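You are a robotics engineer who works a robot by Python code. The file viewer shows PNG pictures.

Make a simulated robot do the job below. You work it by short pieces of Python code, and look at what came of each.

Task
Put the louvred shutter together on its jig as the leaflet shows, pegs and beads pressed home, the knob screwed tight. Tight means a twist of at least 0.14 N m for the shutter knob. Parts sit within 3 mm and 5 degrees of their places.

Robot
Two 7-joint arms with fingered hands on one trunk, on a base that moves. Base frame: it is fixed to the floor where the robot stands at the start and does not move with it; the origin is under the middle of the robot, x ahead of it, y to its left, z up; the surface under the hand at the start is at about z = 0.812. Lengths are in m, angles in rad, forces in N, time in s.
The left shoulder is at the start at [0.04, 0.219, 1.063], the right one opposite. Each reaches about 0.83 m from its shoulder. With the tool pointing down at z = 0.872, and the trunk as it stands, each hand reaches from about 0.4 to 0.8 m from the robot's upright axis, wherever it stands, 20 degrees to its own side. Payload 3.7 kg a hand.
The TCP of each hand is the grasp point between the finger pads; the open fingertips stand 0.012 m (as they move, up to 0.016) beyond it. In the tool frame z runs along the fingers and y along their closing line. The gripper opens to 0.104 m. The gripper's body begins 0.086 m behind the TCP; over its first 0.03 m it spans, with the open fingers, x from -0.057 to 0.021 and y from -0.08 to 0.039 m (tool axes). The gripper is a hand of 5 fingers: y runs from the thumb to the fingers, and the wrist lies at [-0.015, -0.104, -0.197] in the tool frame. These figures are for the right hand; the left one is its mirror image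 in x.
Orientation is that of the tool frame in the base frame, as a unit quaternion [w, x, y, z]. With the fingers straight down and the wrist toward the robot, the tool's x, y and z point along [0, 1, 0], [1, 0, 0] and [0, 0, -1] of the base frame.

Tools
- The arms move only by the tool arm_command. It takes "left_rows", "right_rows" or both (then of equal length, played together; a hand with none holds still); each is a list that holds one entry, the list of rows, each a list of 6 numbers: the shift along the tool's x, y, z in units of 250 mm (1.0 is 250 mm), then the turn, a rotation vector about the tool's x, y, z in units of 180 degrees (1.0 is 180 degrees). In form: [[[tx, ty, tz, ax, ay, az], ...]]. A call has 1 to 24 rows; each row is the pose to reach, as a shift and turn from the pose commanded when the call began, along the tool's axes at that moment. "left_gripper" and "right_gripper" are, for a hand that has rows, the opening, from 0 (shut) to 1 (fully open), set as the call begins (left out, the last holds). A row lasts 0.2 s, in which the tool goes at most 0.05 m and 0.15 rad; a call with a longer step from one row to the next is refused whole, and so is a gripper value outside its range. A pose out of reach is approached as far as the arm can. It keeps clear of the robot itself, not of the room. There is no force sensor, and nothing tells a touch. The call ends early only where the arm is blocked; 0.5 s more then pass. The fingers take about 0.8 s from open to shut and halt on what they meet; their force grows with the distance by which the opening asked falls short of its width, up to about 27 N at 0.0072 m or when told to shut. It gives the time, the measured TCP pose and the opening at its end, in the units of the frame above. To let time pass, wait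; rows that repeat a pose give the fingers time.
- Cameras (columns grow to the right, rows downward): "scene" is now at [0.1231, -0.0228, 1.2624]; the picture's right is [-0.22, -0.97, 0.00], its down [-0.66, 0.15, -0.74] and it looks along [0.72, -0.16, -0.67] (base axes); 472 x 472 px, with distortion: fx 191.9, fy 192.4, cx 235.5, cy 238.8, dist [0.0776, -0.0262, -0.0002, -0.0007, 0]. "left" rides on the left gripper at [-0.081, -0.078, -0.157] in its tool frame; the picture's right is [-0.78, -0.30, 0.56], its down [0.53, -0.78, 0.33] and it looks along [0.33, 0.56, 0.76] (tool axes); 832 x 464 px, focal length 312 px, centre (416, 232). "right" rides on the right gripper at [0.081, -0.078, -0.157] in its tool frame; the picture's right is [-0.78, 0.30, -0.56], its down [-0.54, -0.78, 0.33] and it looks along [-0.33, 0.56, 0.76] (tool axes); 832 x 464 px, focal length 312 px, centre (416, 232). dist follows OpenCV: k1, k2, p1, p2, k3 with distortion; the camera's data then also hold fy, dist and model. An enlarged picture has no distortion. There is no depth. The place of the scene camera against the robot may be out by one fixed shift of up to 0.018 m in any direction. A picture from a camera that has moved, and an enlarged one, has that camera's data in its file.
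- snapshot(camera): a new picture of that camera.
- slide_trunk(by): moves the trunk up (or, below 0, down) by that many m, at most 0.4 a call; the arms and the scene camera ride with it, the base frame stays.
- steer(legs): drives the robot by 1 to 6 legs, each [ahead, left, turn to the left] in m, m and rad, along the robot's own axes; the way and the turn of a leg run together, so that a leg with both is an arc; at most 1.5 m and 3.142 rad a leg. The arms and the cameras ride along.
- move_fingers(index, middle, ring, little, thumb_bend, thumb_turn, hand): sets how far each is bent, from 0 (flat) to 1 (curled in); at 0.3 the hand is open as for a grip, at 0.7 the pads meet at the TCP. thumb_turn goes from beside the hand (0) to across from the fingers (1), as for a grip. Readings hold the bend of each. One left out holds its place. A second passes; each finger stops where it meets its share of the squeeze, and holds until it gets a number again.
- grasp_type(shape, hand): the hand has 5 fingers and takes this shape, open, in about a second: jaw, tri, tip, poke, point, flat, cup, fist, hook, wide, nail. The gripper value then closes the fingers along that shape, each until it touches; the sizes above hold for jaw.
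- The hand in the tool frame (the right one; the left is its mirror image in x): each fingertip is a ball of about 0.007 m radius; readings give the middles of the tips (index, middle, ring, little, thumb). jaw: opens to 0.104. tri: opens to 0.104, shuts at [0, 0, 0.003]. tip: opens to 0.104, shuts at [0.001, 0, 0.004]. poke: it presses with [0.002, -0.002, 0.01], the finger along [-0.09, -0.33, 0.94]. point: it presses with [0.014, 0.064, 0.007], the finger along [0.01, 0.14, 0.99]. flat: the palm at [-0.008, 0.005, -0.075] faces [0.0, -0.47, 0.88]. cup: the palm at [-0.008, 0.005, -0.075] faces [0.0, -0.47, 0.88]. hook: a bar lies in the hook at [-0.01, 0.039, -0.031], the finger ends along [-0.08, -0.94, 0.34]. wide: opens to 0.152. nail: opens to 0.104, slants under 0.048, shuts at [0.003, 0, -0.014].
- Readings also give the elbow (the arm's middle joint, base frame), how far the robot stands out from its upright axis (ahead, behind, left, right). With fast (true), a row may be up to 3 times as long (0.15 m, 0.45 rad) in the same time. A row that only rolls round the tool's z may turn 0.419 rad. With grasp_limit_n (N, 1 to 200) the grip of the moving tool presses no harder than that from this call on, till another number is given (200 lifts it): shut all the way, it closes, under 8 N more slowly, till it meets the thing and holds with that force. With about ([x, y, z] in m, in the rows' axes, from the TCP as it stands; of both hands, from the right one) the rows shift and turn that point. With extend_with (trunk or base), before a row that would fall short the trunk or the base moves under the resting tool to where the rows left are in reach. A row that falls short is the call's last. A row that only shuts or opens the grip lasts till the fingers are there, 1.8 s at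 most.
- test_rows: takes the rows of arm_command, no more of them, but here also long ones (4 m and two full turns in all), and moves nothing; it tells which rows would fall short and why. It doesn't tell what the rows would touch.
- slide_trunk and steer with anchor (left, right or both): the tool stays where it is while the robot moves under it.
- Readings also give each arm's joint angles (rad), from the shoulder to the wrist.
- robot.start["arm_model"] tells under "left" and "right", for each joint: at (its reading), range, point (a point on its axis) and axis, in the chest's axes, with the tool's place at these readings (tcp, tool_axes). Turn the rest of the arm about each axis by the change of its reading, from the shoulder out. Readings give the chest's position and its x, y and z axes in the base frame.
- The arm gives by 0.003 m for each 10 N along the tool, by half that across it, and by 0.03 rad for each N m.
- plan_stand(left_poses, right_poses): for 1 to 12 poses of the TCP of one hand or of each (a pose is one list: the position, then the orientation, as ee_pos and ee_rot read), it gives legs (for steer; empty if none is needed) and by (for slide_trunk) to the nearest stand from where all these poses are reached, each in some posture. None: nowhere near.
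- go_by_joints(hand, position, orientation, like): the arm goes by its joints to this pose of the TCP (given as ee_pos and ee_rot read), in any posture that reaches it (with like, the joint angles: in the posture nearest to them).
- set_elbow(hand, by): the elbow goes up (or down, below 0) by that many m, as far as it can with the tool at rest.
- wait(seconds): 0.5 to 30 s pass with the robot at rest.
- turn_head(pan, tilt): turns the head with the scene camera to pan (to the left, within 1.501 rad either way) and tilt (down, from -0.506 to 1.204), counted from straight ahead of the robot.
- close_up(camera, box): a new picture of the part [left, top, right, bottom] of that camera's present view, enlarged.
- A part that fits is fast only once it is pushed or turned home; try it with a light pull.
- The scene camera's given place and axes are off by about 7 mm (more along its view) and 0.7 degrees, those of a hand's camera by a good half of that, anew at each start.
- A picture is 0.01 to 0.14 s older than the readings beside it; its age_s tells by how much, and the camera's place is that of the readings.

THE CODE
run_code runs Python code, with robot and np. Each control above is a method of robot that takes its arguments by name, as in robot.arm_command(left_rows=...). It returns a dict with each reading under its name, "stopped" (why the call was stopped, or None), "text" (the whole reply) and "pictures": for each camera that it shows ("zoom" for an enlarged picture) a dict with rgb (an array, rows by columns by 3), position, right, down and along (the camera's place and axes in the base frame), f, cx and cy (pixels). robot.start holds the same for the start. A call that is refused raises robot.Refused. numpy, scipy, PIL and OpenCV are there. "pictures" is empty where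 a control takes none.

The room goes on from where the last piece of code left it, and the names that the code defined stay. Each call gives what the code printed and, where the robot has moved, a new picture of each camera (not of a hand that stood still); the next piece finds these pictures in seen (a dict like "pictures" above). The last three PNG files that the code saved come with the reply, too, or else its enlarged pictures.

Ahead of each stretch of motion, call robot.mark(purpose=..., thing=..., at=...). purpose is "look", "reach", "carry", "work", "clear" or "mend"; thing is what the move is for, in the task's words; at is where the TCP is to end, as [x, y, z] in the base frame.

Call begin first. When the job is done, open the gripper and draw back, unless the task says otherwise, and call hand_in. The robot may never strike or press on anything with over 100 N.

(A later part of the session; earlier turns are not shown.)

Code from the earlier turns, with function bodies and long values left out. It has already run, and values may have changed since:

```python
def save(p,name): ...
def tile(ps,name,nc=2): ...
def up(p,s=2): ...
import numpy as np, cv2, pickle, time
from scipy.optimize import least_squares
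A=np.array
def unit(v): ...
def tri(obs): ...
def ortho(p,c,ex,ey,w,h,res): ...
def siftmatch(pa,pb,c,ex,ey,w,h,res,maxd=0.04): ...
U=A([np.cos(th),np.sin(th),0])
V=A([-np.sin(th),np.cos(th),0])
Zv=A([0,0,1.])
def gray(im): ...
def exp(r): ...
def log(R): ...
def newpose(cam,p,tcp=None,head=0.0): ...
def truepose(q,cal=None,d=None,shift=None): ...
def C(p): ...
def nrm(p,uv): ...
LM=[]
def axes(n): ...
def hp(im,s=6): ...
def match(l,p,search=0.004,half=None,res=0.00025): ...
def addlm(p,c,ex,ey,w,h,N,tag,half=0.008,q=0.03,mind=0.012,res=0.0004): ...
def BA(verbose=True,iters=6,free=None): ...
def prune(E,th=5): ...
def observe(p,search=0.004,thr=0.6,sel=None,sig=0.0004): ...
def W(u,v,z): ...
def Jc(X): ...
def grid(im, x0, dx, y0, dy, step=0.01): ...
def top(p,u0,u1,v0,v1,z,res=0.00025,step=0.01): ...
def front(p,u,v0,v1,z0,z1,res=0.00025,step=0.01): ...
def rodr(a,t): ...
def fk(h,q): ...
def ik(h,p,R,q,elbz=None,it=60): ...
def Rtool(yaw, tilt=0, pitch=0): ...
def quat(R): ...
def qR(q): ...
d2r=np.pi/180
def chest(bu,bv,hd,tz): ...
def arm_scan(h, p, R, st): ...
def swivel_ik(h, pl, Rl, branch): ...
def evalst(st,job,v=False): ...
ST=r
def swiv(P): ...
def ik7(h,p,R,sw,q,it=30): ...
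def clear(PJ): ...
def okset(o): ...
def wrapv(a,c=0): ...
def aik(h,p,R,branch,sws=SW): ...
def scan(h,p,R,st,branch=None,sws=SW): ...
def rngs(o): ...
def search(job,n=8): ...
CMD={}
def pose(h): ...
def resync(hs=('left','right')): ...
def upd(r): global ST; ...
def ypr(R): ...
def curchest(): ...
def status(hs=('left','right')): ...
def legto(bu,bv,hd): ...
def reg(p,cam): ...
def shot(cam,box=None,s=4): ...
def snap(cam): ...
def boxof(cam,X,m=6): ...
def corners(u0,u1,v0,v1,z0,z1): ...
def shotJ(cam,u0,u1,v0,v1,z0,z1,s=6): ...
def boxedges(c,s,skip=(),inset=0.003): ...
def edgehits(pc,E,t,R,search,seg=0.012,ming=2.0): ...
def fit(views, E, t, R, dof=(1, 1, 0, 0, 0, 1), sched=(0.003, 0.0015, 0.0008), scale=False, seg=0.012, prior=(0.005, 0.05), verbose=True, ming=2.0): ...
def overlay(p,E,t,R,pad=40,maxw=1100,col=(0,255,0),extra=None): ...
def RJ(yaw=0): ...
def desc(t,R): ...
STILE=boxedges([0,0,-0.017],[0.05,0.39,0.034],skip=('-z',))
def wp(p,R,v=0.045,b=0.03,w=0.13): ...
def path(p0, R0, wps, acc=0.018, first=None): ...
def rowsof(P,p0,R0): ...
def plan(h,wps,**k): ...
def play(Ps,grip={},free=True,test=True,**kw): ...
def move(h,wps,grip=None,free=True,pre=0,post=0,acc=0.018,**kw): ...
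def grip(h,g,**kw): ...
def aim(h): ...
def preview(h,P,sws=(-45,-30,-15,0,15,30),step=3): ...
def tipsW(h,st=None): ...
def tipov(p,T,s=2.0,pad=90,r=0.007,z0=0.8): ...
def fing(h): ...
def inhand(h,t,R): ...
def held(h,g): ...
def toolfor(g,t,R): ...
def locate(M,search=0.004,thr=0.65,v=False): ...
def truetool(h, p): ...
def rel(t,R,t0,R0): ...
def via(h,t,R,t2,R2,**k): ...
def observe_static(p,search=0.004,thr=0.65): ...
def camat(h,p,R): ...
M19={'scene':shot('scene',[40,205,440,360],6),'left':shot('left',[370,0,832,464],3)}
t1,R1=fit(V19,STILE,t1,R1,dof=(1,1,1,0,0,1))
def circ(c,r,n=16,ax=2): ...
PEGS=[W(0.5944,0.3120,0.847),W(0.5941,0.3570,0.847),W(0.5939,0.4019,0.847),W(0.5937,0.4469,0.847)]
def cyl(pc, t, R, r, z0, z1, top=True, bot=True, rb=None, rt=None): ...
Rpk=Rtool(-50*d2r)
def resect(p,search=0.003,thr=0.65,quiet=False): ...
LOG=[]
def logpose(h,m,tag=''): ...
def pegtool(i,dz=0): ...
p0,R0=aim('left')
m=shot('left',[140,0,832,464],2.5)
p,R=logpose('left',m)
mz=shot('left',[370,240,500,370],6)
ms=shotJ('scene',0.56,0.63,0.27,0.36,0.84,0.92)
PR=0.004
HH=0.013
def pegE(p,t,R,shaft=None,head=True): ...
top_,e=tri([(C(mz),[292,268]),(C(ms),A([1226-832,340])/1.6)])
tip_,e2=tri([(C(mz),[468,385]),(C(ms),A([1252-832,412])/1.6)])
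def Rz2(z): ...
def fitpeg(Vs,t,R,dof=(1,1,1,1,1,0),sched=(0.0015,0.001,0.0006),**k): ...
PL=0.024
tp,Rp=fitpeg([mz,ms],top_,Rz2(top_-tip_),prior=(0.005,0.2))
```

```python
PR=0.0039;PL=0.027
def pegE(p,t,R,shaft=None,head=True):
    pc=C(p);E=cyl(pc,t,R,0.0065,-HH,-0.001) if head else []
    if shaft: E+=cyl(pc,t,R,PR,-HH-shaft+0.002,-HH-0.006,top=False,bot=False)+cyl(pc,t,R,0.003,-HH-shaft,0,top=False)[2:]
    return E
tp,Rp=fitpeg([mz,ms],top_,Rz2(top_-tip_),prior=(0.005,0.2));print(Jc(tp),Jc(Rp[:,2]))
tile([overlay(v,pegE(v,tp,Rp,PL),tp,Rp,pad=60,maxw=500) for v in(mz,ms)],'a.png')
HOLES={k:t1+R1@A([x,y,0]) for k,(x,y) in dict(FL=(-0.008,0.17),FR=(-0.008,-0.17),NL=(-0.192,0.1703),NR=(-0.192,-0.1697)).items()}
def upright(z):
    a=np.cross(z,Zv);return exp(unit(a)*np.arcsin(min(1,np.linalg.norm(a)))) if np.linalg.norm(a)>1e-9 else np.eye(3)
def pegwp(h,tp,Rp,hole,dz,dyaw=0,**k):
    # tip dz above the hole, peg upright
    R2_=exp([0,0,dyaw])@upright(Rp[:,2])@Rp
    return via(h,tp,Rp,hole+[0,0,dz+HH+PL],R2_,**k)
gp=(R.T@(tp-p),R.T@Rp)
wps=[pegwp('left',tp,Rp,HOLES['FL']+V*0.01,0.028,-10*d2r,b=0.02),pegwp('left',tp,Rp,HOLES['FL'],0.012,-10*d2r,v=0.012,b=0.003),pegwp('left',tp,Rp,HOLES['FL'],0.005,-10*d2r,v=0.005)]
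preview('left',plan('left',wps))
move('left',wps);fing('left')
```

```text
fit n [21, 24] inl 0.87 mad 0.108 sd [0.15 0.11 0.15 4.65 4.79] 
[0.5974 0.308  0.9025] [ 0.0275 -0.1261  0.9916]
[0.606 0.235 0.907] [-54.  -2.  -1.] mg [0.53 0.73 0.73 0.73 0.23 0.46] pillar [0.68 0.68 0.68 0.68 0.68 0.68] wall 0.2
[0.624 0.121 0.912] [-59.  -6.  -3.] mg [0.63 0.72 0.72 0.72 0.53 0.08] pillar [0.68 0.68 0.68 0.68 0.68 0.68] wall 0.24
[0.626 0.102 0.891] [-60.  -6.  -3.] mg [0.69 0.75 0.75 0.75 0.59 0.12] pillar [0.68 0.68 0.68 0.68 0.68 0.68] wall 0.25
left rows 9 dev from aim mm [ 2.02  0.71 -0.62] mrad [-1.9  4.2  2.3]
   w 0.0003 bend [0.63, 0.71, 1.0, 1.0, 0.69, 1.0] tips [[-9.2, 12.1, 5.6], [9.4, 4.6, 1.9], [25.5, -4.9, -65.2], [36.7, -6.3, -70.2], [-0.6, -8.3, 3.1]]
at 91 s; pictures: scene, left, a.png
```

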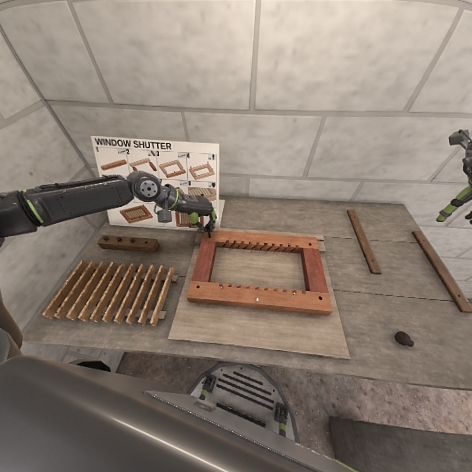

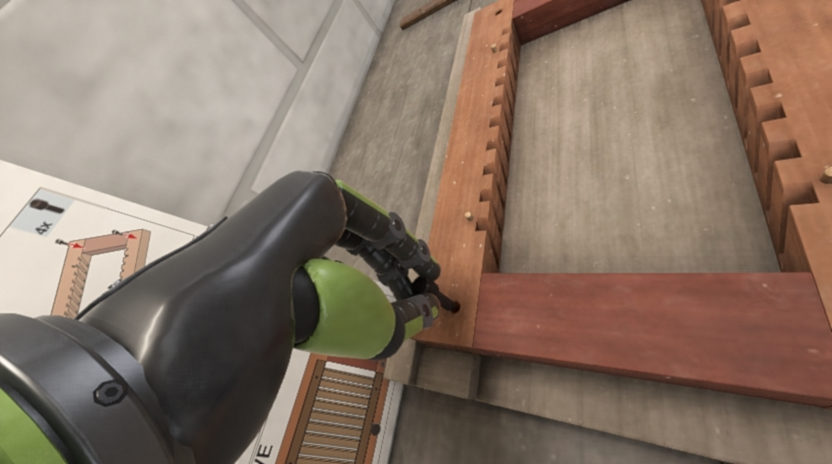

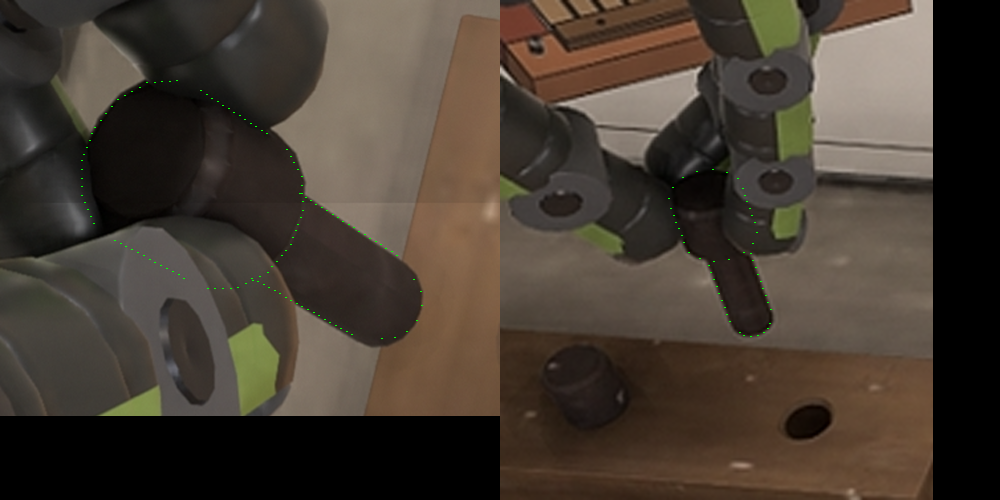

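```python
m=shot('left',[140,0,832,464],2.5);mz=shot('left',[375,250,505,380],6);ms=shotJ('scene',0.50,0.68,0.0,0.16,0.84,0.90)
n0=len(LM)
for u,v,w_,h_ in[(0.644,-0.073,0.37,0.022),(0.430,-0.073,0.37,0.022),(0.537,0.097,0.03,0.13),(0.537,-0.243,0.03,0.13)]:
    addlm(M19['scene'],W(u,v,0.846),-V,-U,w_,h_,22,'zframe',half=0.006,q=0.008,mind=0.009)
avoid=list(HOLES.values())+[t1+R1@A([x,y,0]) for x in(-0.0115,-0.1885) for y in(-0.1,0.1)]+[t1+R1@A([-0.214,0,0])]
LM[n0:]=[l for l in LM[n0:] if min(np.linalg.norm((l['X']-p)[:2]) for p in avoid)>0.017];print(len(LM)-n0)
print(observe(M19['left'],0.002,0.6,sel=LM[n0:]))
locate({'left':m,'scene':ms})
p,R=logpose('left',m)
t1,R1=fit([m,M19['scene'],M19['left']],STILE,t1,R1,dof=(1,1,1,0,0,1));print(desc(t1,R1))
HOLES={k:t1+R1@A([x,y,0]) for k,(x,y) in dict(FL=(-0.008,0.17),FR=(-0.008,-0.17),NL=(-0.192,0.1703),NR=(-0.192,-0.1697)).items()}
def pegcheck(hole,Vs,tp,Rp):
    tp,Rp=fitpeg(Vs,tp,Rp,prior=(0.005,0.2),sched=(0.0025,0.0015,0.001,0.0006))
    tip=tp-Rp[:,2]*(HH+PL);print('tip-hole',np.round(Jc(tip-hole)*1000,2),'axis',np.round(Jc(Rp[:,2])/d2r,1))
    tile([overlay(v,pegE(v,tp,Rp,PL),tp,Rp,pad=80,maxw=600,extra=[(circ([0,0,0],0.0052),hole,RJ(),(0,255,255))]) for v in Vs],'a.png')
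    return tp,Rp
tp,Rp=pegcheck(HOLES['FL'],[mz,ms],p+R@gp[0],R@gp[1])
```

```text
68
(39, array([-0.0665, -0.0963,  0.    ]))
left 101; scene 79; left corr [ 0.69  0.2  -0.39] [0.1 1.3 1.2]; scene corr [-0.07 -0.1   0.04] [ 0.1  0.1 -0. ]; 
true [629.1 101.8 889.9] [-59.75  -6.45  -3.3 ] true-cmd [ 3.51  0.02 -0.6 ] [-0.2  1.9 -3.9]
fit n [62, 67, 52] inl 0.92 mad 0.076 sd [0.06 0.05 0.08 0.23] 
(array([636.96, -72.8 , 845.98]), array([0.25, 0.  , 0.  ]))
fit n [22, 21] inl 0.86 mad 0.063 sd [0.18 0.1  0.16 4.01 5.53] 
tip-hole [0.63 0.84 5.1 ] axis [-0.1 -2.2 57.3]
at 91 s; pictures: a.png
```

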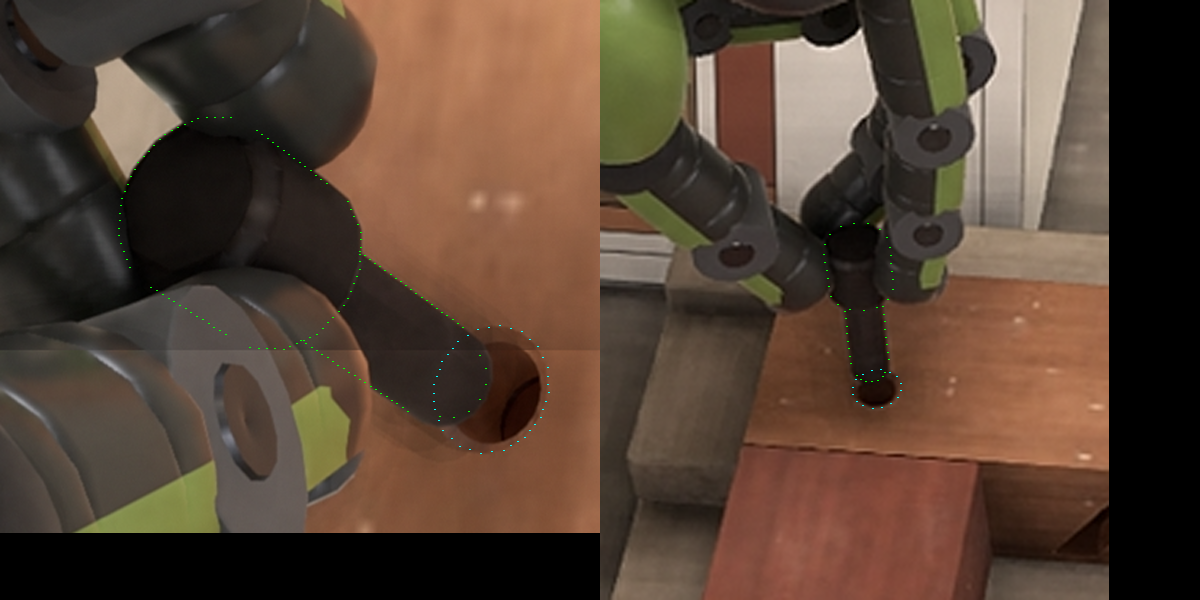

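```python
H_=HOLES['FL']
robot.mark(purpose='work',thing='peg',at=list(pegwp('left',tp,Rp,H_,-0.027)['p']))
move('left',[pegwp('left',tp,Rp,H_,0.002,v=0.003,b=0.001),pegwp('left',tp,Rp,H_,-0.004,v=0.004,b=0.001),pegwp('left',tp,Rp,H_,-0.027,v=0.008)],free=False);fing('left')
m=shot('left',[300,0,832,464],2.5);resect(m);p,R=logpose('left',m)
mz=shot('left',[375,240,505,370],6);ms=shotJ('scene',0.56,0.68,0.03,0.16,0.84,0.88);resect(ms)
def headcheck(hole,Vs,z0=0.0):
    t=hole+[0,0,HH+z0];t,_=fit(Vs,[pegE(v,t,RJ()) for v in Vs],t,RJ(),dof=(0,0,1,0,0,0),sched=(0.003,0.0015,0.0007),seg=0.004,ming=1.0);print('head above seat mm %.2f'%((t-hole)[2]*1000-HH*1000))
    tile([overlay(v,pegE(v,hole+[0,0,HH],RJ()),hole+[0,0,HH],RJ(),pad=90,maxw=600) for v in Vs],'a.png')
headcheck(H_,[mz,ms])
```

```text
left rows 9 dev from aim mm [ 0.07 -0.12  7.56] mrad [ -4.4 -14.5   3.6]
   w 0.0 bend [0.64, 0.71, 1.0, 1.0, 0.69, 1.0] tips [[-11.1, 10.2, 6.5], [9.1, 3.7, 2.8], [25.5, -4.9, -65.2], [36.7, -6.3, -70.2], [-1.2, -7.0, 1.8]]
left resect n 89 corr [-0.85 -0.38  0.4 ] [ 0.7 -0.7 -0.2] med 0.15
true [627.1 101.8 866. ] [-59.49  -8.92  -3.97] true-cmd [ 2.05 -0.68  7.75] [ -5.5 -11.3  -0.7]
scene resect n 72 corr [-0.38 -0.18  0.37] [-0.1  0.1 -0.2] med 0.12
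fit n [10, 12] inl 0.50 mad 0.306 sd [0.13] 
head above seat mm 2.46
at 93 s; pictures: scene, left, a.png
```

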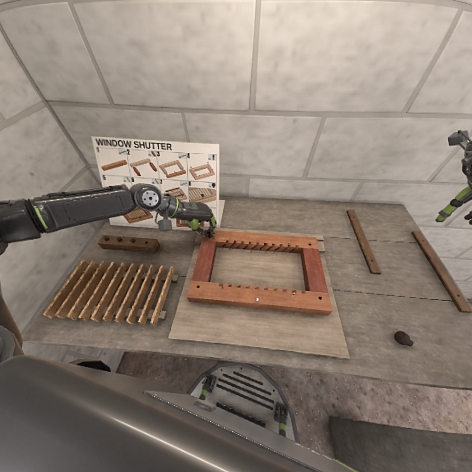

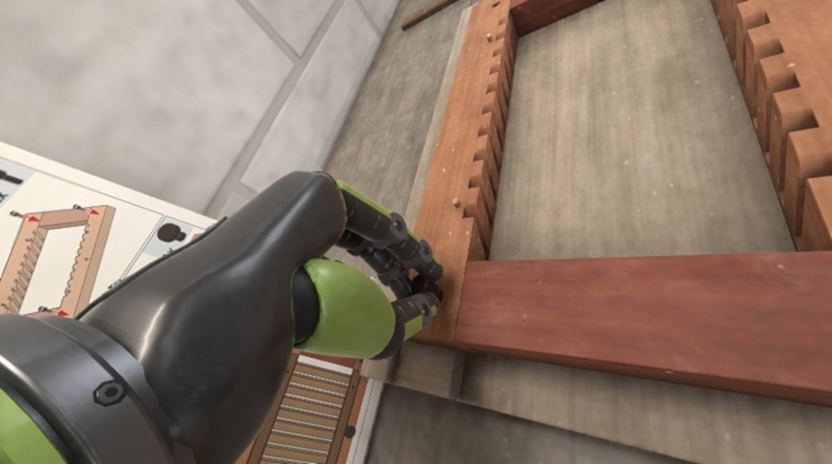

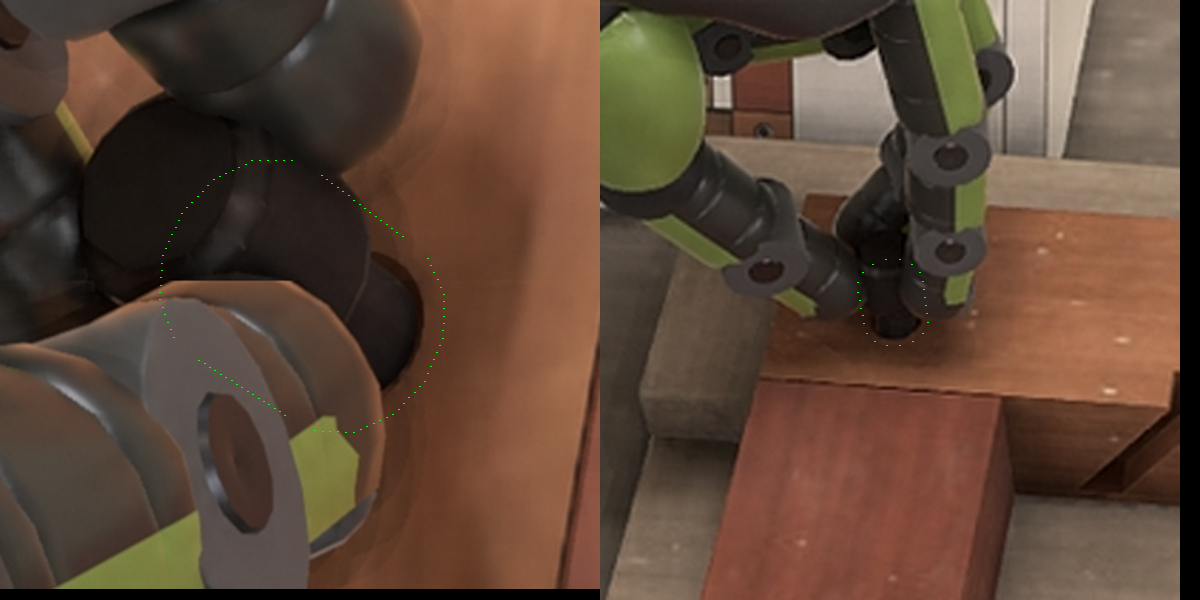

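```python
t=H_+[0,0,HH+0.008];Rr=RJ()
for s in(0.003,0.0015,0.0007): t,Rr=fit([mz,ms],[pegE(v,t,Rr) for v in(mz,ms)],t,Rr,dof=(1,1,1,0,0,0),sched=(s,),seg=0.004,ming=0.6)
print(Jc(t-H_)*1000-[0,0,13])
def brighten(im,g=0.55): return (255*(im/255.)**g).astype(np.uint8)
tile([brighten(overlay(v,pegE(v,t,Rr),t,Rr,pad=90,maxw=700)) for v in(mz,ms)],'a.png')
print(ST['text'][:200])
```

```text
fit n [15, 13] inl 0.39 mad 0.610 sd [0.18 0.08 0.24] 
fit n [16, 13] inl 0.62 mad 0.174 sd [0.18 0.08 0.24] 
fit n [12, 13] inl 0.76 mad 0.140 sd [0.2  0.08 0.23] 
[-0.5225 -0.3232 10.2099]
clock: 93.1
left_ee_pos: [0.636, -0.0151, 0.8656]
left_ee_rot: [0.082, 0.982, 0.17, -0.02]
left_grip_width: 0.0
left_shape: tri
left_bend: [0.64, 0.71, 1.0, 1.0, 0.69, 1.0]
left_fingertips: [[-0.0111,
at 93 s; pictures: a.png
```

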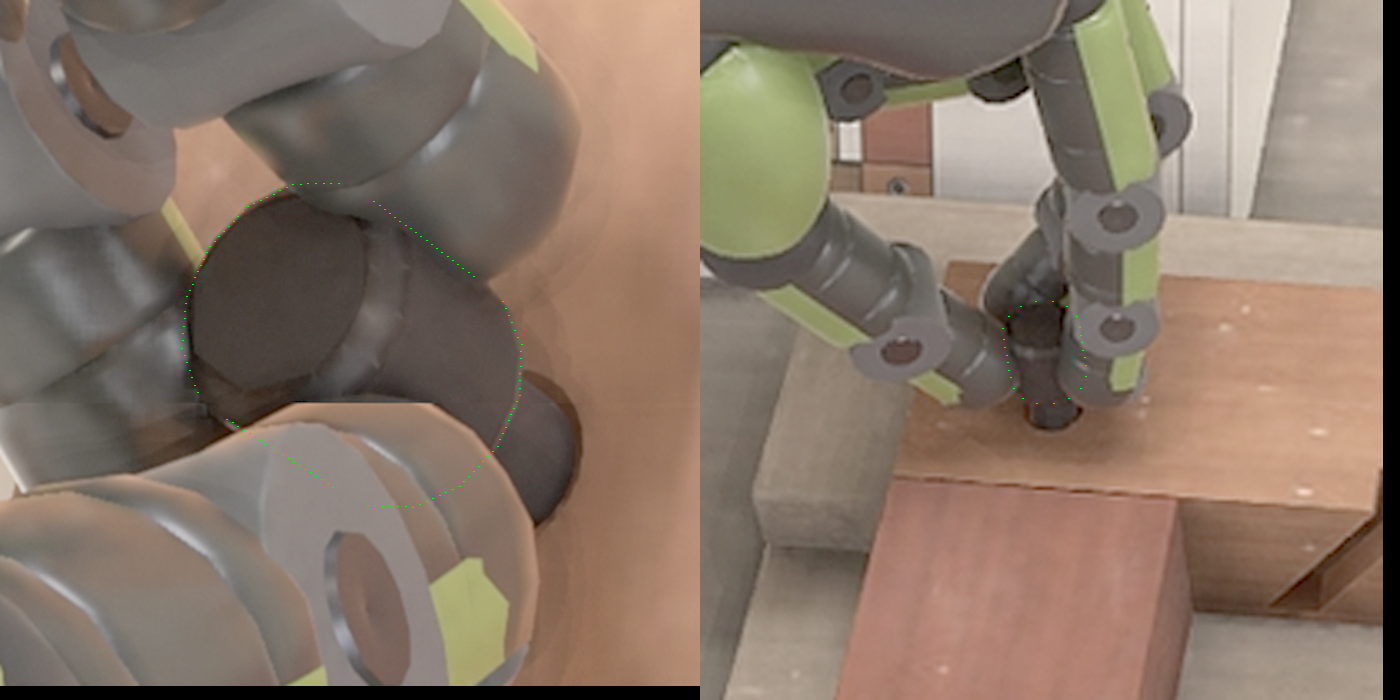

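```python
p0,R0=aim('left')
robot.mark(purpose='clear',thing='peg',at=list(p0+[0,0,0.05]))
move('left',[wp(p0+[0,0,0.007],R0,v=0.004,b=0.001),wp(p0+[0,0,0.05],R0,v=0.02,b=0.015),wp(W(0.60,0.26,0.915),Rpk)],grip=0.03/0.104)
upd(robot.grasp_type(shape='tip',hand='left'));fing('left')
def pegtool(i,dz=0): return PEGS[i]+Rpk@A([0.001,0,0])+[0,0,-0.0006+dz]
robot.mark(purpose='reach',thing='peg',at=list(pegtool(1)))
move('left',[wp(pegtool(1,0.055),Rpk,b=0.025),wp(pegtool(1,0.028),Rpk,v=0.02,b=0.004),wp(pegtool(1,0.019),Rpk,v=0.006)],grip=0.026/0.104);fing('left')
m=shot('left',[140,0,832,464],2.5);resect(m);p,R=logpose('left',m)
tp,_=fit([m],pegE(m,PEGS[1],RJ()),PEGS[1],RJ(),dof=(1,1,0,0,0,0),sched=(0.002,0.001),seg=0.004,ming=1.0);print(Jc(tp),Jc(PEGS[1]))
ms=shotJ('scene',0.56,0.68,0.03,0.16,0.84,0.88);resect(ms)
tile([brighten(overlay(m,pegE(m,PEGS[1],RJ()),PEGS[1],RJ(),pad=120,maxw=600)),brighten(overlay(ms,pegE(ms,H_+[0,0,0.0232],RJ()),H_+[0,0,0.0232],RJ(),pad=60,maxw=600))],'a.png')
```

```text
left rows 9 dev from aim mm [ 0.34  0.98 -0.8 ] mrad [-3.7 -6.2  0.6]
   w 0.0937 bend [0.31, 0.92, 0.95, 0.96, 0.34, 0.98] tips [[-0.4, 58.5, 3.1], [9.2, -3.0, -45.5], [24.8, -7.1, -55.2], [36.9, -9.1, -61.6], [-0.2, -59.3, 2.2]]
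left rows 6 dev from aim mm [-0.97  0.18  0.78] mrad [3.7 6.2 0.6]
   w 0.0258 bend [0.62, 0.93, 0.95, 0.97, 0.6, 1.0] tips [[-0.2, 18.4, 2.9], [9.4, -4.1, -47.0], [24.8, -7.1, -55.2], [35.6, -7.9, -62.7], [0.5, -20.6, 3.5]]
left resect n 34 corr [ 0.69  0.57 -1.26] [ 0.3  0.6 -1.3] med 0.30
true [595.2 358.4 865.1] [-49.9    0.33  -0.13] true-cmd [ 2.89  1.55 -1.49] [-0.5  1.9 -1.1]
fit n [16] inl 0.81 mad 0.090 sd [0.08 0.08] 
[0.594  0.3571 0.8472] [0.5947 0.357  0.8472]
scene resect n 82 corr [-0.13 -0.24  0.59] [-0.1  0.4 -0.2] med 0.13
at 98 s; pictures: scene, left, a.png
```

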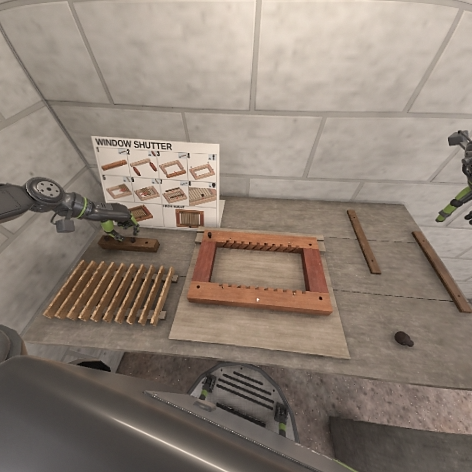

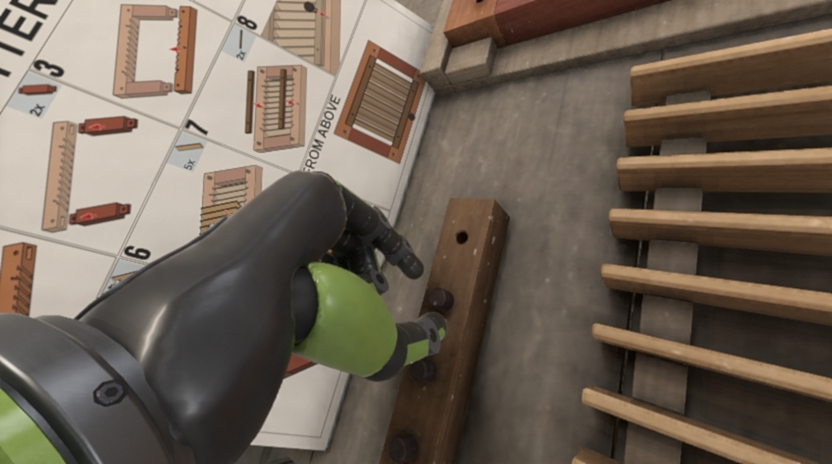

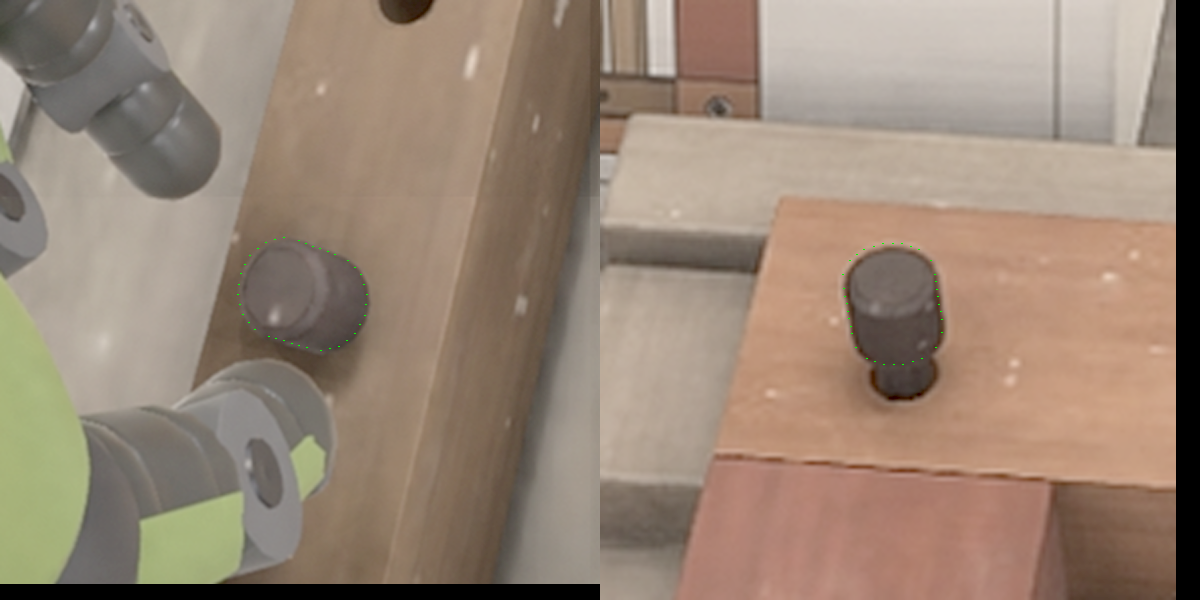

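```python
PEGS[1]=(PEGS[1]+tp)/2
def pegtool(i,dz=0): return PEGS[i]+Rpk@A([0,0.0007,0])+[0,0,-0.0018+dz]
move('left',[via('left',p,R,pegtool(1,0.008),Rpk,v=0.008,b=0.002),via('left',p,R,pegtool(1),Rpk,v=0.005)],grip=0.018/0.104);fing('left')
m=shot('left',[140,0,832,464],2.5);resect(m);p,R=logpose('left',m);d=R.T@(PEGS[1]-p);print(d)
if abs(d[0])<0.0015 and d[2]<0.0005:
    grip('left',0.0);fing('left')
    robot.mark(purpose='carry',thing='peg',at=list(HOLES['FR']+[0,0,0.023]))
    p0,R0=aim('left')
    move('left',[wp(p0+[0,0,0.03],R0,v=0.012,b=0.005),wp(p0+[0,0,0.058],R0,v=0.02)]);fing('left')
    m=shot('left',[140,0,832,464],2.5);resect(m);p,R=logpose('left',m)
    mz=shot('left',[375,250,505,380],6);ms=shotJ('scene',0.52,0.68,0.25,0.45,0.84,0.92);resect(ms)
    tp,Rp=pegcheck(PEGS[1]-[0,0,HH],[mz,ms],p+R@d,RJ());gp=(R.T@(tp-p),R.T@Rp);print(gp[0],-gp[1][:,2])
```

```text
left rows 4 dev from aim mm [ 0.23 -0.9   2.22] mrad [ 4.6 -2.6  1.8]
   w 0.0177 bend [0.63, 0.94, 0.96, 0.97, 0.64, 1.0] tips [[0.0, 15.5, 3.8], [8.8, -4.1, -48.4], [24.6, -6.9, -56.7], [36.6, -8.1, -62.8], [1.1, -16.3, 3.0]]
left resect n 29 corr [-0.95 -0.37 -0.32] [ 0.8 -0.3 -1.2] med 0.27
true [593.4 354.7 848.6] [-49.93   0.07   0.26] true-cmd [ 1.48 -0.29  1.67] [ 3.3 -0.8  0.2]
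[ 0.0023 -0.0012  0.0014]
at 99 s; pictures: scene, left, 751_zoom.png, 752_zoom.png, 753_zoom.png
```

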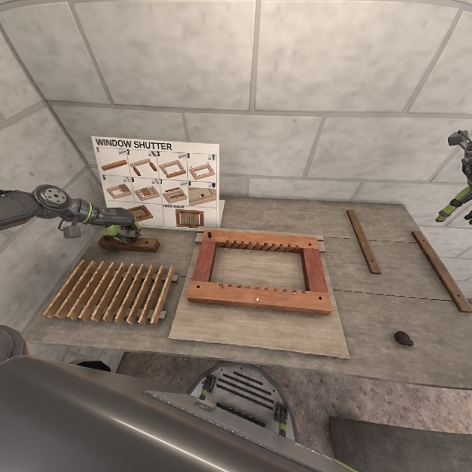

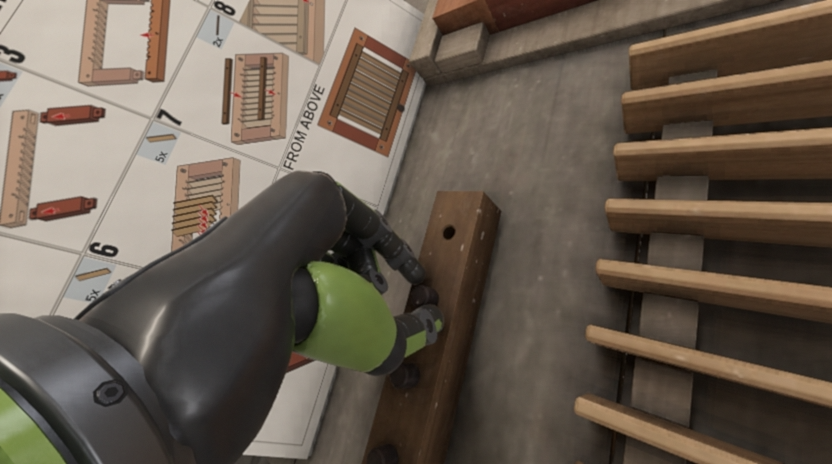

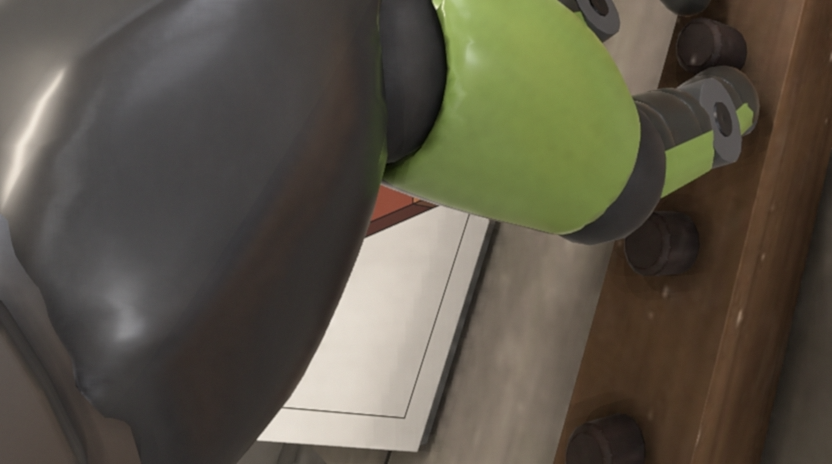

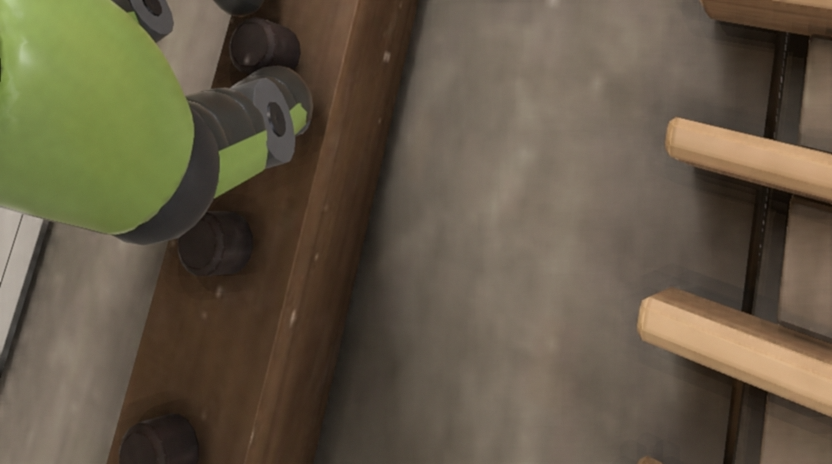

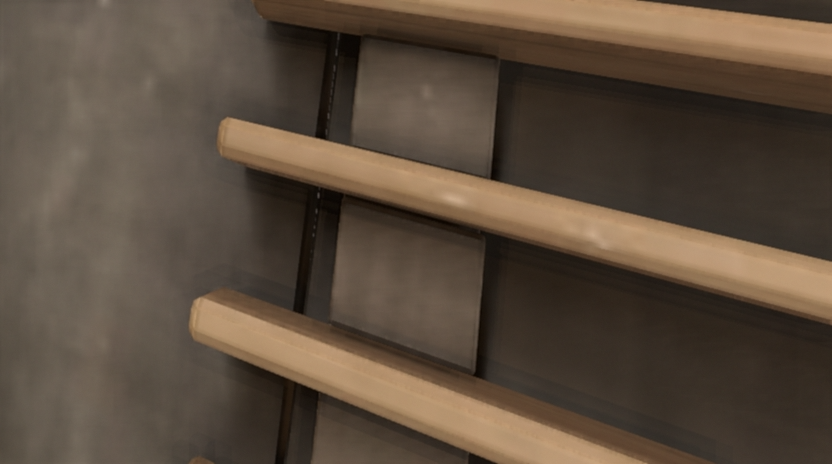

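```python
lib6=r'''
HIST={'left':[],'right':[]};G={h:(np.zeros(3),np.eye(3)) for h in HIST}
def refit(h):
    Hs=HIST[h][-25:];c=np.mean([e[0][0] for e in Hs],0)
    def f(x):
        D=exp(x[3:]);return np.concatenate([np.r_[(c+D@(cm[0]-c)+x[:3]-tr[0])/0.0012,log(D@cm[1]@tr[1].T)/0.004]*w for cm,tr,w in Hs])
    x=least_squares(f,np.zeros(6),x_scale=1e-3).x;D=exp(x[3:]);G[h]=(c+x[:3]-D@c,D)
def aim(h): return G[h][1]@CMD[h][0]+G[h][0],G[h][1]@CMD[h][1]
def resync(hs=('left','right')):
    for h in hs: CMD[h]=pose(h);HIST[h]=[(CMD[h],CMD[h],0.8)];refit(h)
def plan(h,wps,**k):
    t,D=G[h];return path(*CMD[h],[dict(q,p=D.T@(q['p']-t),R=D.T@q['R']) for q in wps],**k)
def play(Ps,grip={},free=True,test=True,**kw):
    n=max(len(P) for P in Ps.values());Ps={h:P+[P[-1]]*(n-len(P)) for h,P in Ps.items()}
    for i in range(0,n,24):
        a={h+'_rows':[rowsof(P[i:i+24],*CMD[h])] for h,P in Ps.items()}
        if test:
            tr=robot.test_rows(**a)['text']
            if 'every row is in reach' not in tr: print(tr); raise RuntimeError('not in reach')
        if i==0: a.update({h+'_gripper':float(np.clip(g,0,1)) for h,g in grip.items()})
        r=upd(robot.arm_command(**a,**kw))
        for h,P in Ps.items(): CMD[h]=P[i:i+24][-1]
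        if r.get('stopped'): print(r['text']);resync(list(Ps));raise RuntimeError('stopped')
    for h in Ps:
        p,R=pose(h);pa,Ra=aim(h)
        print(h,'rows',n,'read-aim mm',np.round(Jc(p-pa)*1000,1),'mrad',np.round(Jc(log(R@Ra.T))*1000,1))
        if free: HIST[h].append((CMD[h],(p,R),0.8));refit(h)
    return r
def logpose(h,m,tag=''):
    p,R=truetool(h,m);pa,Ra=aim(h)
    print('true',np.round(Jc(p)*1000,1),np.round(ypr(R),2),'true-aim',np.round(Jc(p-pa)*1000,1),np.round(Jc(log(R@Ra.T))*1000,1))
    if HIST[h] and HIST[h][-1][0] is CMD[h] and HIST[h][-1][2]<1: HIST[h][-1]=(CMD[h],(p,R),1.0);refit(h)
    return p,R
'''
open('lib6.py','w').write(lib6);exec(lib6)
HIST['left']=[(e['cmd'],e['true'],1.0) for e in LOG if abs((e['true'][0]-e['cmd'][0])[2])<0.004];refit('left')
HIST['right']=[(CMD['right'],pose('right'),0.8)];refit('right')
for cm,tr,w in HIST['left']: print(np.round(Jc(tr[0]-G['left'][1]@cm[0]-G['left'][0])*1000,1),np.round(Jc(log(tr[1]@(G['left'][1]@cm[1]).T))*1000,1))
print(Jc(aim('left')[0]),Jc(pegtool(1)))
move('left',[wp(pegtool(1)+(pegtool(1)-p)*[0.3,0.3,0],Rpk,v=0.002)]);fing('left')
m=shot('left',[140,0,832,464],2.5);resect(m);p,R=logpose('left',m);d=R.T@(PEGS[1]-p);print(d)
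save(brighten(overlay(m,pegE(m,PEGS[1],RJ()),PEGS[1],RJ(),pad=120,maxw=500)),'a.png')
```

```text
[ 0.3 -0.1  1. ] [ 0.7 -1.1 -3.9]
[-1.1 -1.6 -1.2] [-0.4 -1.9 -3.9]
[ 1.6  0.3 -0.2] [-1.5  1.8 -1.1]
[ 0.3  1.7 -1.4] [-1.8  1.8  1.7]
[-1.1 -0.2  1.8] [ 2.  -0.9  3. ]
[0.5945 0.3549 0.8468] [0.5948 0.3565 0.8454]
left rows 2 read-aim mm [-0.9 -0.1  1. ] mrad [ 2.7 -1.   0.6]
   w 0.018 bend [0.62, 0.93, 0.95, 0.96, 0.63, 1.0] tips [[0.0, 15.5, 3.8], [9.2, -4.0, -47.2], [25.4, -6.1, -56.2], [35.9, -8.4, -62.1], [0.1, -16.6, 2.7]]
left resect n 31 corr [ 0.24  0.43 -0.76] [ 0.2 -1.  -1. ] med 0.31
true [594.6 357.5 845.6] [-49.89  -0.02   0.2 ] true-aim [-0.5  0.4  0.1] [ 1.6 -2.8  1.8]
[-0.0004  0.0001 -0.0016]
at 100 s; pictures: scene, a.png
```

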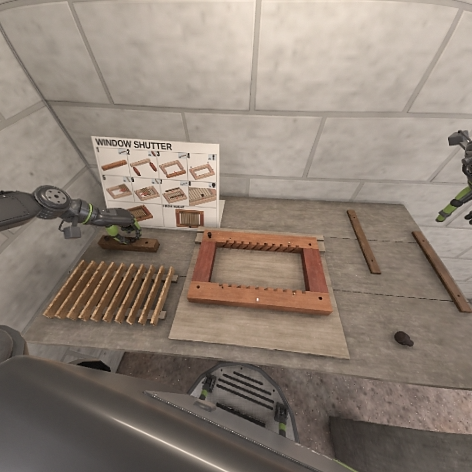

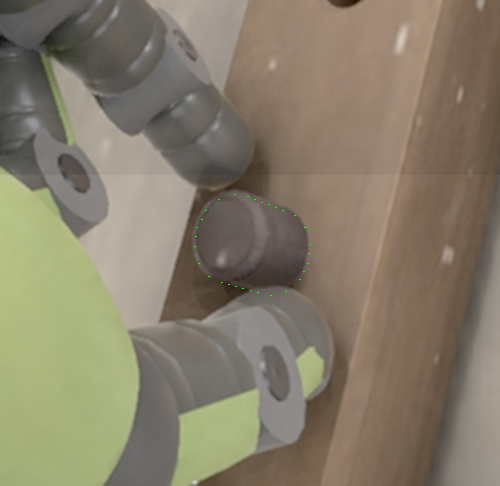

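```python
def carry_peg(name,d,yaw):
    grip('left',0.0);fing('left')
    H_=HOLES[name];robot.mark(purpose='carry',thing='peg',at=list(H_+[0,0,0.022]))
    p0,R0=aim('left');Rt=Rtool(yaw*d2r);pt=H_+[0,0,HH+PL]-Rt@d
    wps=[wp(p0+[0,0,0.030],R0,v=0.012,b=0.003),wp(p0+[0,0,0.075],R0,v=0.03,b=0.03),wp([pt[0],pt[1],p0[2]+0.08],Rt,b=0.025),wp(pt+[0,0,0.007],Rt,v=0.012)]
    preview('left',plan('left',wps),step=5,sws=(-15,0,15))
    move('left',wps,post=2);fing('left');status(['left'])
def look_peg(name,d):
    global m,mz,ms,p,R
    H_=HOLES[name];u,v,_=Jc(H_)
    m=shot('left',[300,0,832,464],2.5);resect(m);p,R=logpose('left',m)
    mz=shot('left',[375,270,510,345],6);ms=shotJ('scene',u-0.07,u+0.05,v-0.07,v+0.07,0.84,0.89);resect(ms)
    return pegcheck(H_,[mz,ms],p+R@d,RJ())
carry_peg('FR',d,-60)
tp,Rp=look_peg('FR',d)
```

```text
left rows 1 read-aim mm [ 0.2 -1.4  1.7] mrad [ 1.4 -3.2  4.1]
   w 0.0061 bend [0.64, 0.93, 0.95, 0.96, 0.66, 1.0] tips [[-1.6, 11.1, 4.8], [9.2, -4.0, -47.2], [25.4, -6.1, -56.2], [35.9, -8.4, -62.1], [-0.3, -14.4, 3.2]]
[0.595 0.319 0.921] [-50.  -0.  -0.] mg [0.83 0.75 0.75] pillar [0.68 0.68 0.68] wall 0.19
[0.608 0.103 0.923] [-54.  -0.  -0.] mg [0.59 0.59 0.47] pillar [0.68 0.68 0.68] wall 0.25
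[ 0.621 -0.114  0.925] [-58.  -0.  -0.] mg [0.85 0.85 0.66] pillar [0.63 0.63 0.63] wall 0.41
[ 0.629 -0.242  0.892] [-60.  -0.  -0.] mg [0.55 0.55 0.53] pillar [0.54 0.54 0.54] wall 0.54
left rows 22 read-aim mm [ 0.5 -0.3  1.5] mrad [ 3.3 -3.1 -1.1]
   w 0.008 bend [0.66, 1.0, 1.0, 1.0, 0.67, 1.0] tips [[-1.9, 10.2, 4.7], [8.1, -2.0, -59.8], [25.2, -4.0, -64.7], [36.6, -6.0, -70.7], [-0.8, -12.0, 2.9]]
t 105.8 base [ 0.0967 -0.0399] -0.206 chest z 1.182
left [ 0.6305 -0.2429  0.8929] [-60.06   0.07   0.25] w 0.008 q [ 1.332  0.164 -1.497  1.262  1.136 -0.908  0.323] sw -9 elb [0.492 0.133 1.109] clr [0.537 0.5   0.262]
left resect n 85 corr [-0.75 -0.48  0.25] [-0.4  0.7  1.5] med 0.31
true [ 629.8 -243.3  893.2] [-60.16  -0.07   0.24] true-aim [-0.3 -0.8  1.4] [ 1.3 -3.9 -2.9]
scene resect n 17 corr [-0.08 -0.12  0.14] [-0.1  0.2  0. ] med 0.21
fit n [21, 26] inl 0.85 mad 0.092 sd [0.39 0.18 0.42 4.6  6.25] 
tip-hole [-2.52  0.26  7.64] axis [ 2.9 -2.2 57.2]
at 106 s; pictures: scene, left, a.png
```

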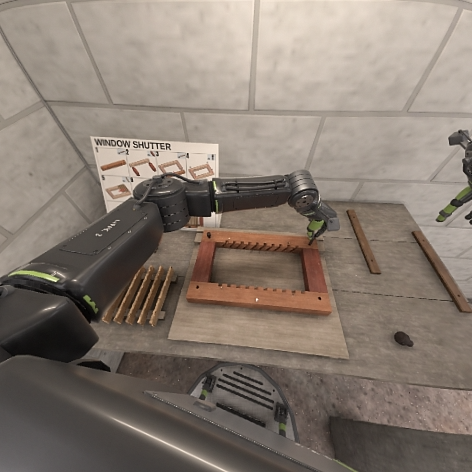

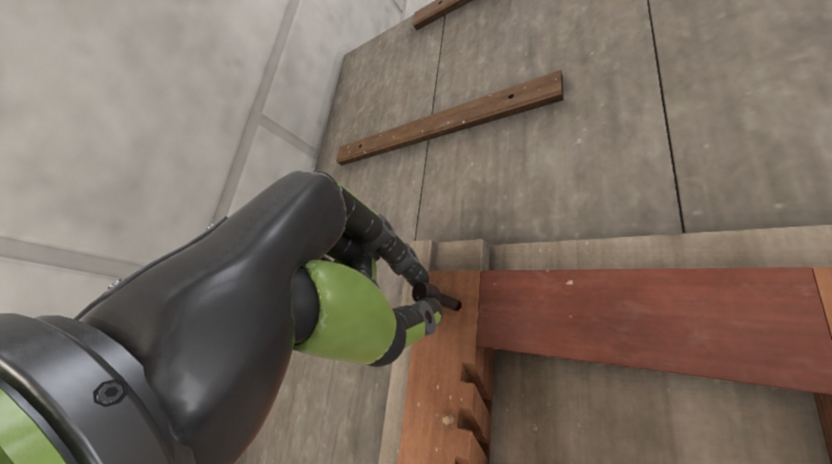

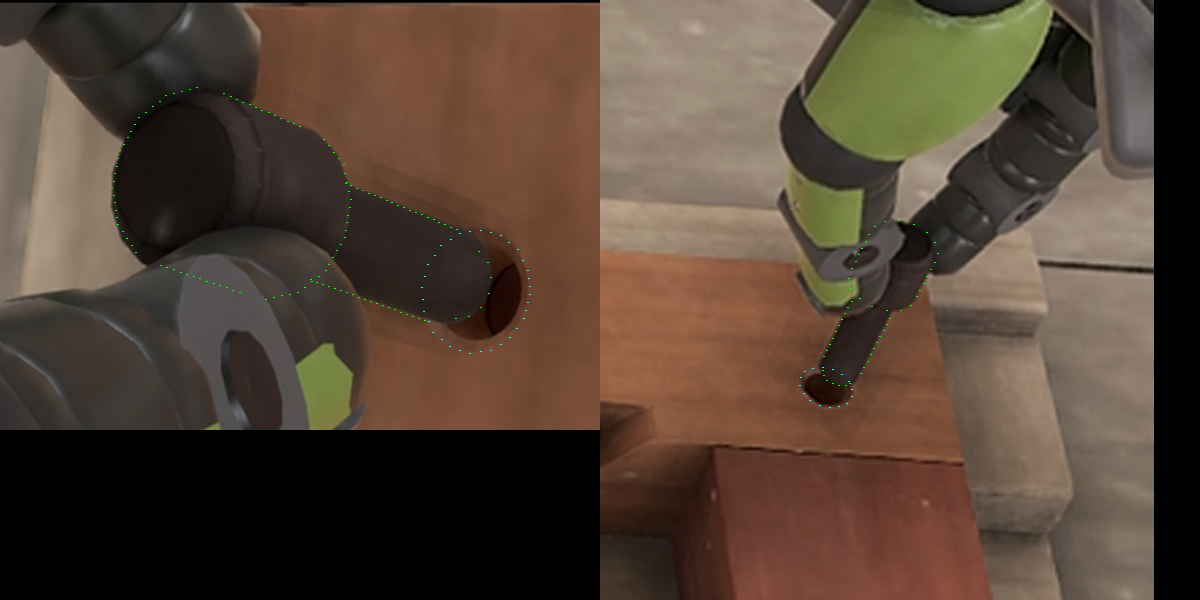

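```python
def insert_peg(name,tp,Rp,p,R,depth=0.0175):
    H_=HOLES[name];g=(R.T@(tp-p),R.T@Rp);Ru=upright(Rp[:,2])@Rp
    w=lambda dz,**k:wp(*toolfor(g,H_+[0,0,dz+HH+PL],Ru),**k)
    robot.mark(purpose='work',thing='peg',at=list(w(-depth)['p']))
    move('left',[w(0.003,v=0.003,b=0.001),w(-0.004,v=0.003,b=0.001),w(-depth,v=0.006)],free=False);fing('left')
    mz=shot('left',[375,255,510,335],6);u,v,_=Jc(H_);ms=shotJ('scene',u-0.07,u+0.05,v-0.07,v+0.07,0.84,0.89);resect(ms,quiet=True)
    t=H_+[0,0,HH+0.010];Rr=RJ()
    for s in(0.003,0.0015,0.0007): t,Rr=fit([mz,ms],[pegE(v,t,Rr) for v in(mz,ms)],t,Rr,dof=(1,1,1,0,0,0),sched=(s,),seg=0.004,ming=0.6,verbose=False)
    print('head vs seat',Jc(t-H_)*1000-[0,0,13])
    tile([brighten(overlay(v,pegE(v,t,Rr),t,Rr,pad=90,maxw=500)) for v in(mz,ms)],'a.png')
insert_peg('FR',tp,Rp,p,R)
```

```text
left rows 12 read-aim mm [ 1.2 -0.7  1.2] mrad [ 1.6  0.5 -2.3]
   w 0.0081 bend [0.66, 1.0, 1.0, 1.0, 0.67, 1.0] tips [[-1.9, 10.2, 4.7], [8.1, -2.0, -59.8], [25.2, -4.0, -64.7], [36.6, -6.0, -70.7], [-1.3, -10.4, 3.5]]
head vs seat [ 0.2679 -0.2323 12.1715]
at 109 s; pictures: scene, left, a.png
```

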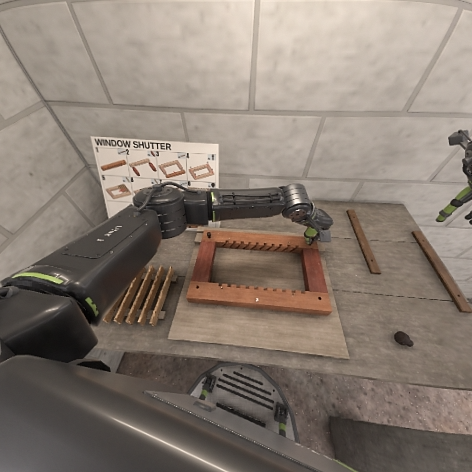

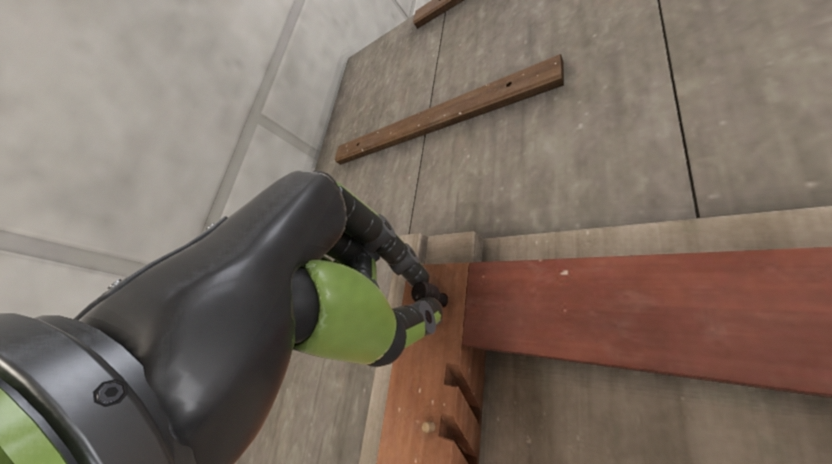

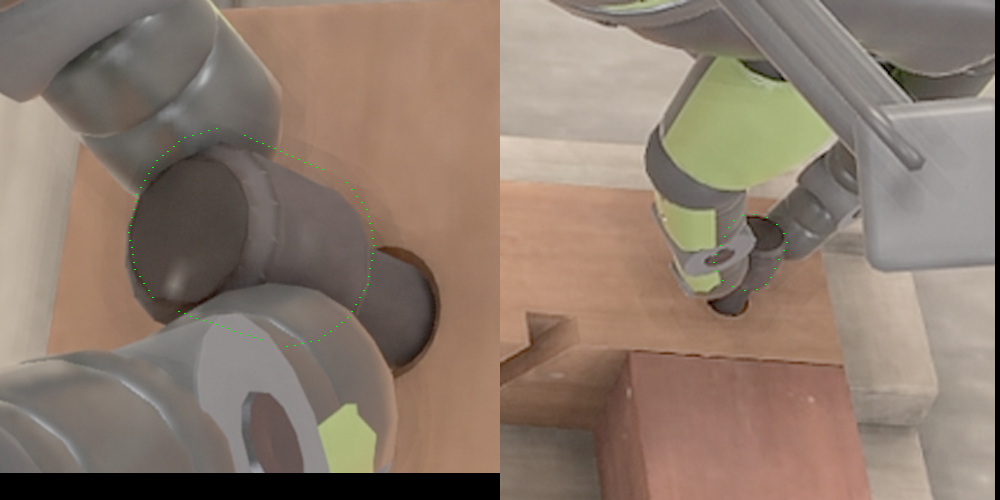

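```python
def to_peg(i):
    global m,p,R
    p0,R0=aim('left')
    robot.mark(purpose='reach',thing='peg',at=list(pegtool(i)))
    wps=[wp(p0+[0,0,0.055],R0,v=0.02,b=0.025),wp(pegtool(i,0.075),Rpk,b=0.03),wp(pegtool(i,0.02),Rpk,v=0.02,b=0.005),wp(pegtool(i),Rpk,v=0.007)]
    preview('left',plan('left',wps),step=5,sws=(-15,0,15))
    move('left',wps,grip=0.023/0.104,pre=2,post=1);fing('left');status(['left'])
    return see_peg(i)
def see_peg(i):
    global m,p,R
    m=shot('left',[140,0,832,464],2.5);resect(m);p,R=logpose('left',m)
    tp,_=fit([m],pegE(m,PEGS[i],RJ()),PEGS[i],RJ(),dof=(1,1,0,0,0,0),sched=(0.002,0.001),seg=0.004,ming=1.0);print(Jc(tp-PEGS[i])*1000)
    d=R.T@(PEGS[i]-p);print('peg in tool mm',d*1000)
    save(brighten(overlay(m,pegE(m,PEGS[i],RJ()),PEGS[i],RJ(),pad=120,maxw=500)),'a.png');return d
d=to_peg(2)
```

```text
[ 0.63  -0.242  0.901] [-60.  -3.   2.] mg [0.59 0.6  0.57] pillar [0.54 0.54 0.54] wall 0.52
[ 0.618 -0.048  0.923] [-57.  -2.   1.] mg [0.68 0.68 0.62] pillar [0.68 0.68 0.68] wall 0.34
[0.606 0.174 0.921] [-53.  -1.   0.] mg [0.61 0.61 0.3 ] pillar [0.68 0.68 0.68] wall 0.22
[0.593 0.393 0.915] [-50.  -0.  -0.] mg [0.77 0.55 0.6 ] pillar [0.68 0.68 0.68] wall 0.19
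[0.592 0.402 0.845] [-50.  -0.  -0.] mg [0.84 0.89 0.62] pillar [0.68 0.68 0.68] wall 0.2
left rows 25 read-aim mm [-0.1  2.6  0.7] mrad [-6.3 -0.8  4.5]
   w 0.0229 bend [0.6, 0.93, 0.95, 0.96, 0.61, 1.0] tips [[0.1, 19.7, 3.8], [8.3, -3.9, -47.5], [25.4, -7.5, -54.8], [36.1, -8.7, -62.0], [0.1, -19.9, 3.2]]
t 114.7 base [ 0.0967 -0.0399] -0.206 chest z 1.1823
left [0.5948 0.4042 0.8461] [-49.74  -0.3   -0.2 ] w 0.0229 q [ 0.993  1.55  -1.45   1.353  2.37  -0.805 -1.299] sw 21 elb [0.272 0.472 1.17 ] clr [0.682 0.17  0.215]
left resect n 31 corr [-0.08 -0.33 -0.07] [ 0.2  0.  -2. ] med 0.31
true [594.7 403.9 846. ] [-49.78  -0.33  -0.18] true-aim [-0.1  2.1  0.6] [-6.1 -1.3  3.7]
fit n [14] inl 0.86 mad 0.162 sd [0.13 0.11] 
[-0.3523  0.2447  0.    ]
peg in tool mm [-1.3151  1.165  -1.181 ]
at 115 s; pictures: scene, left, a.png
```

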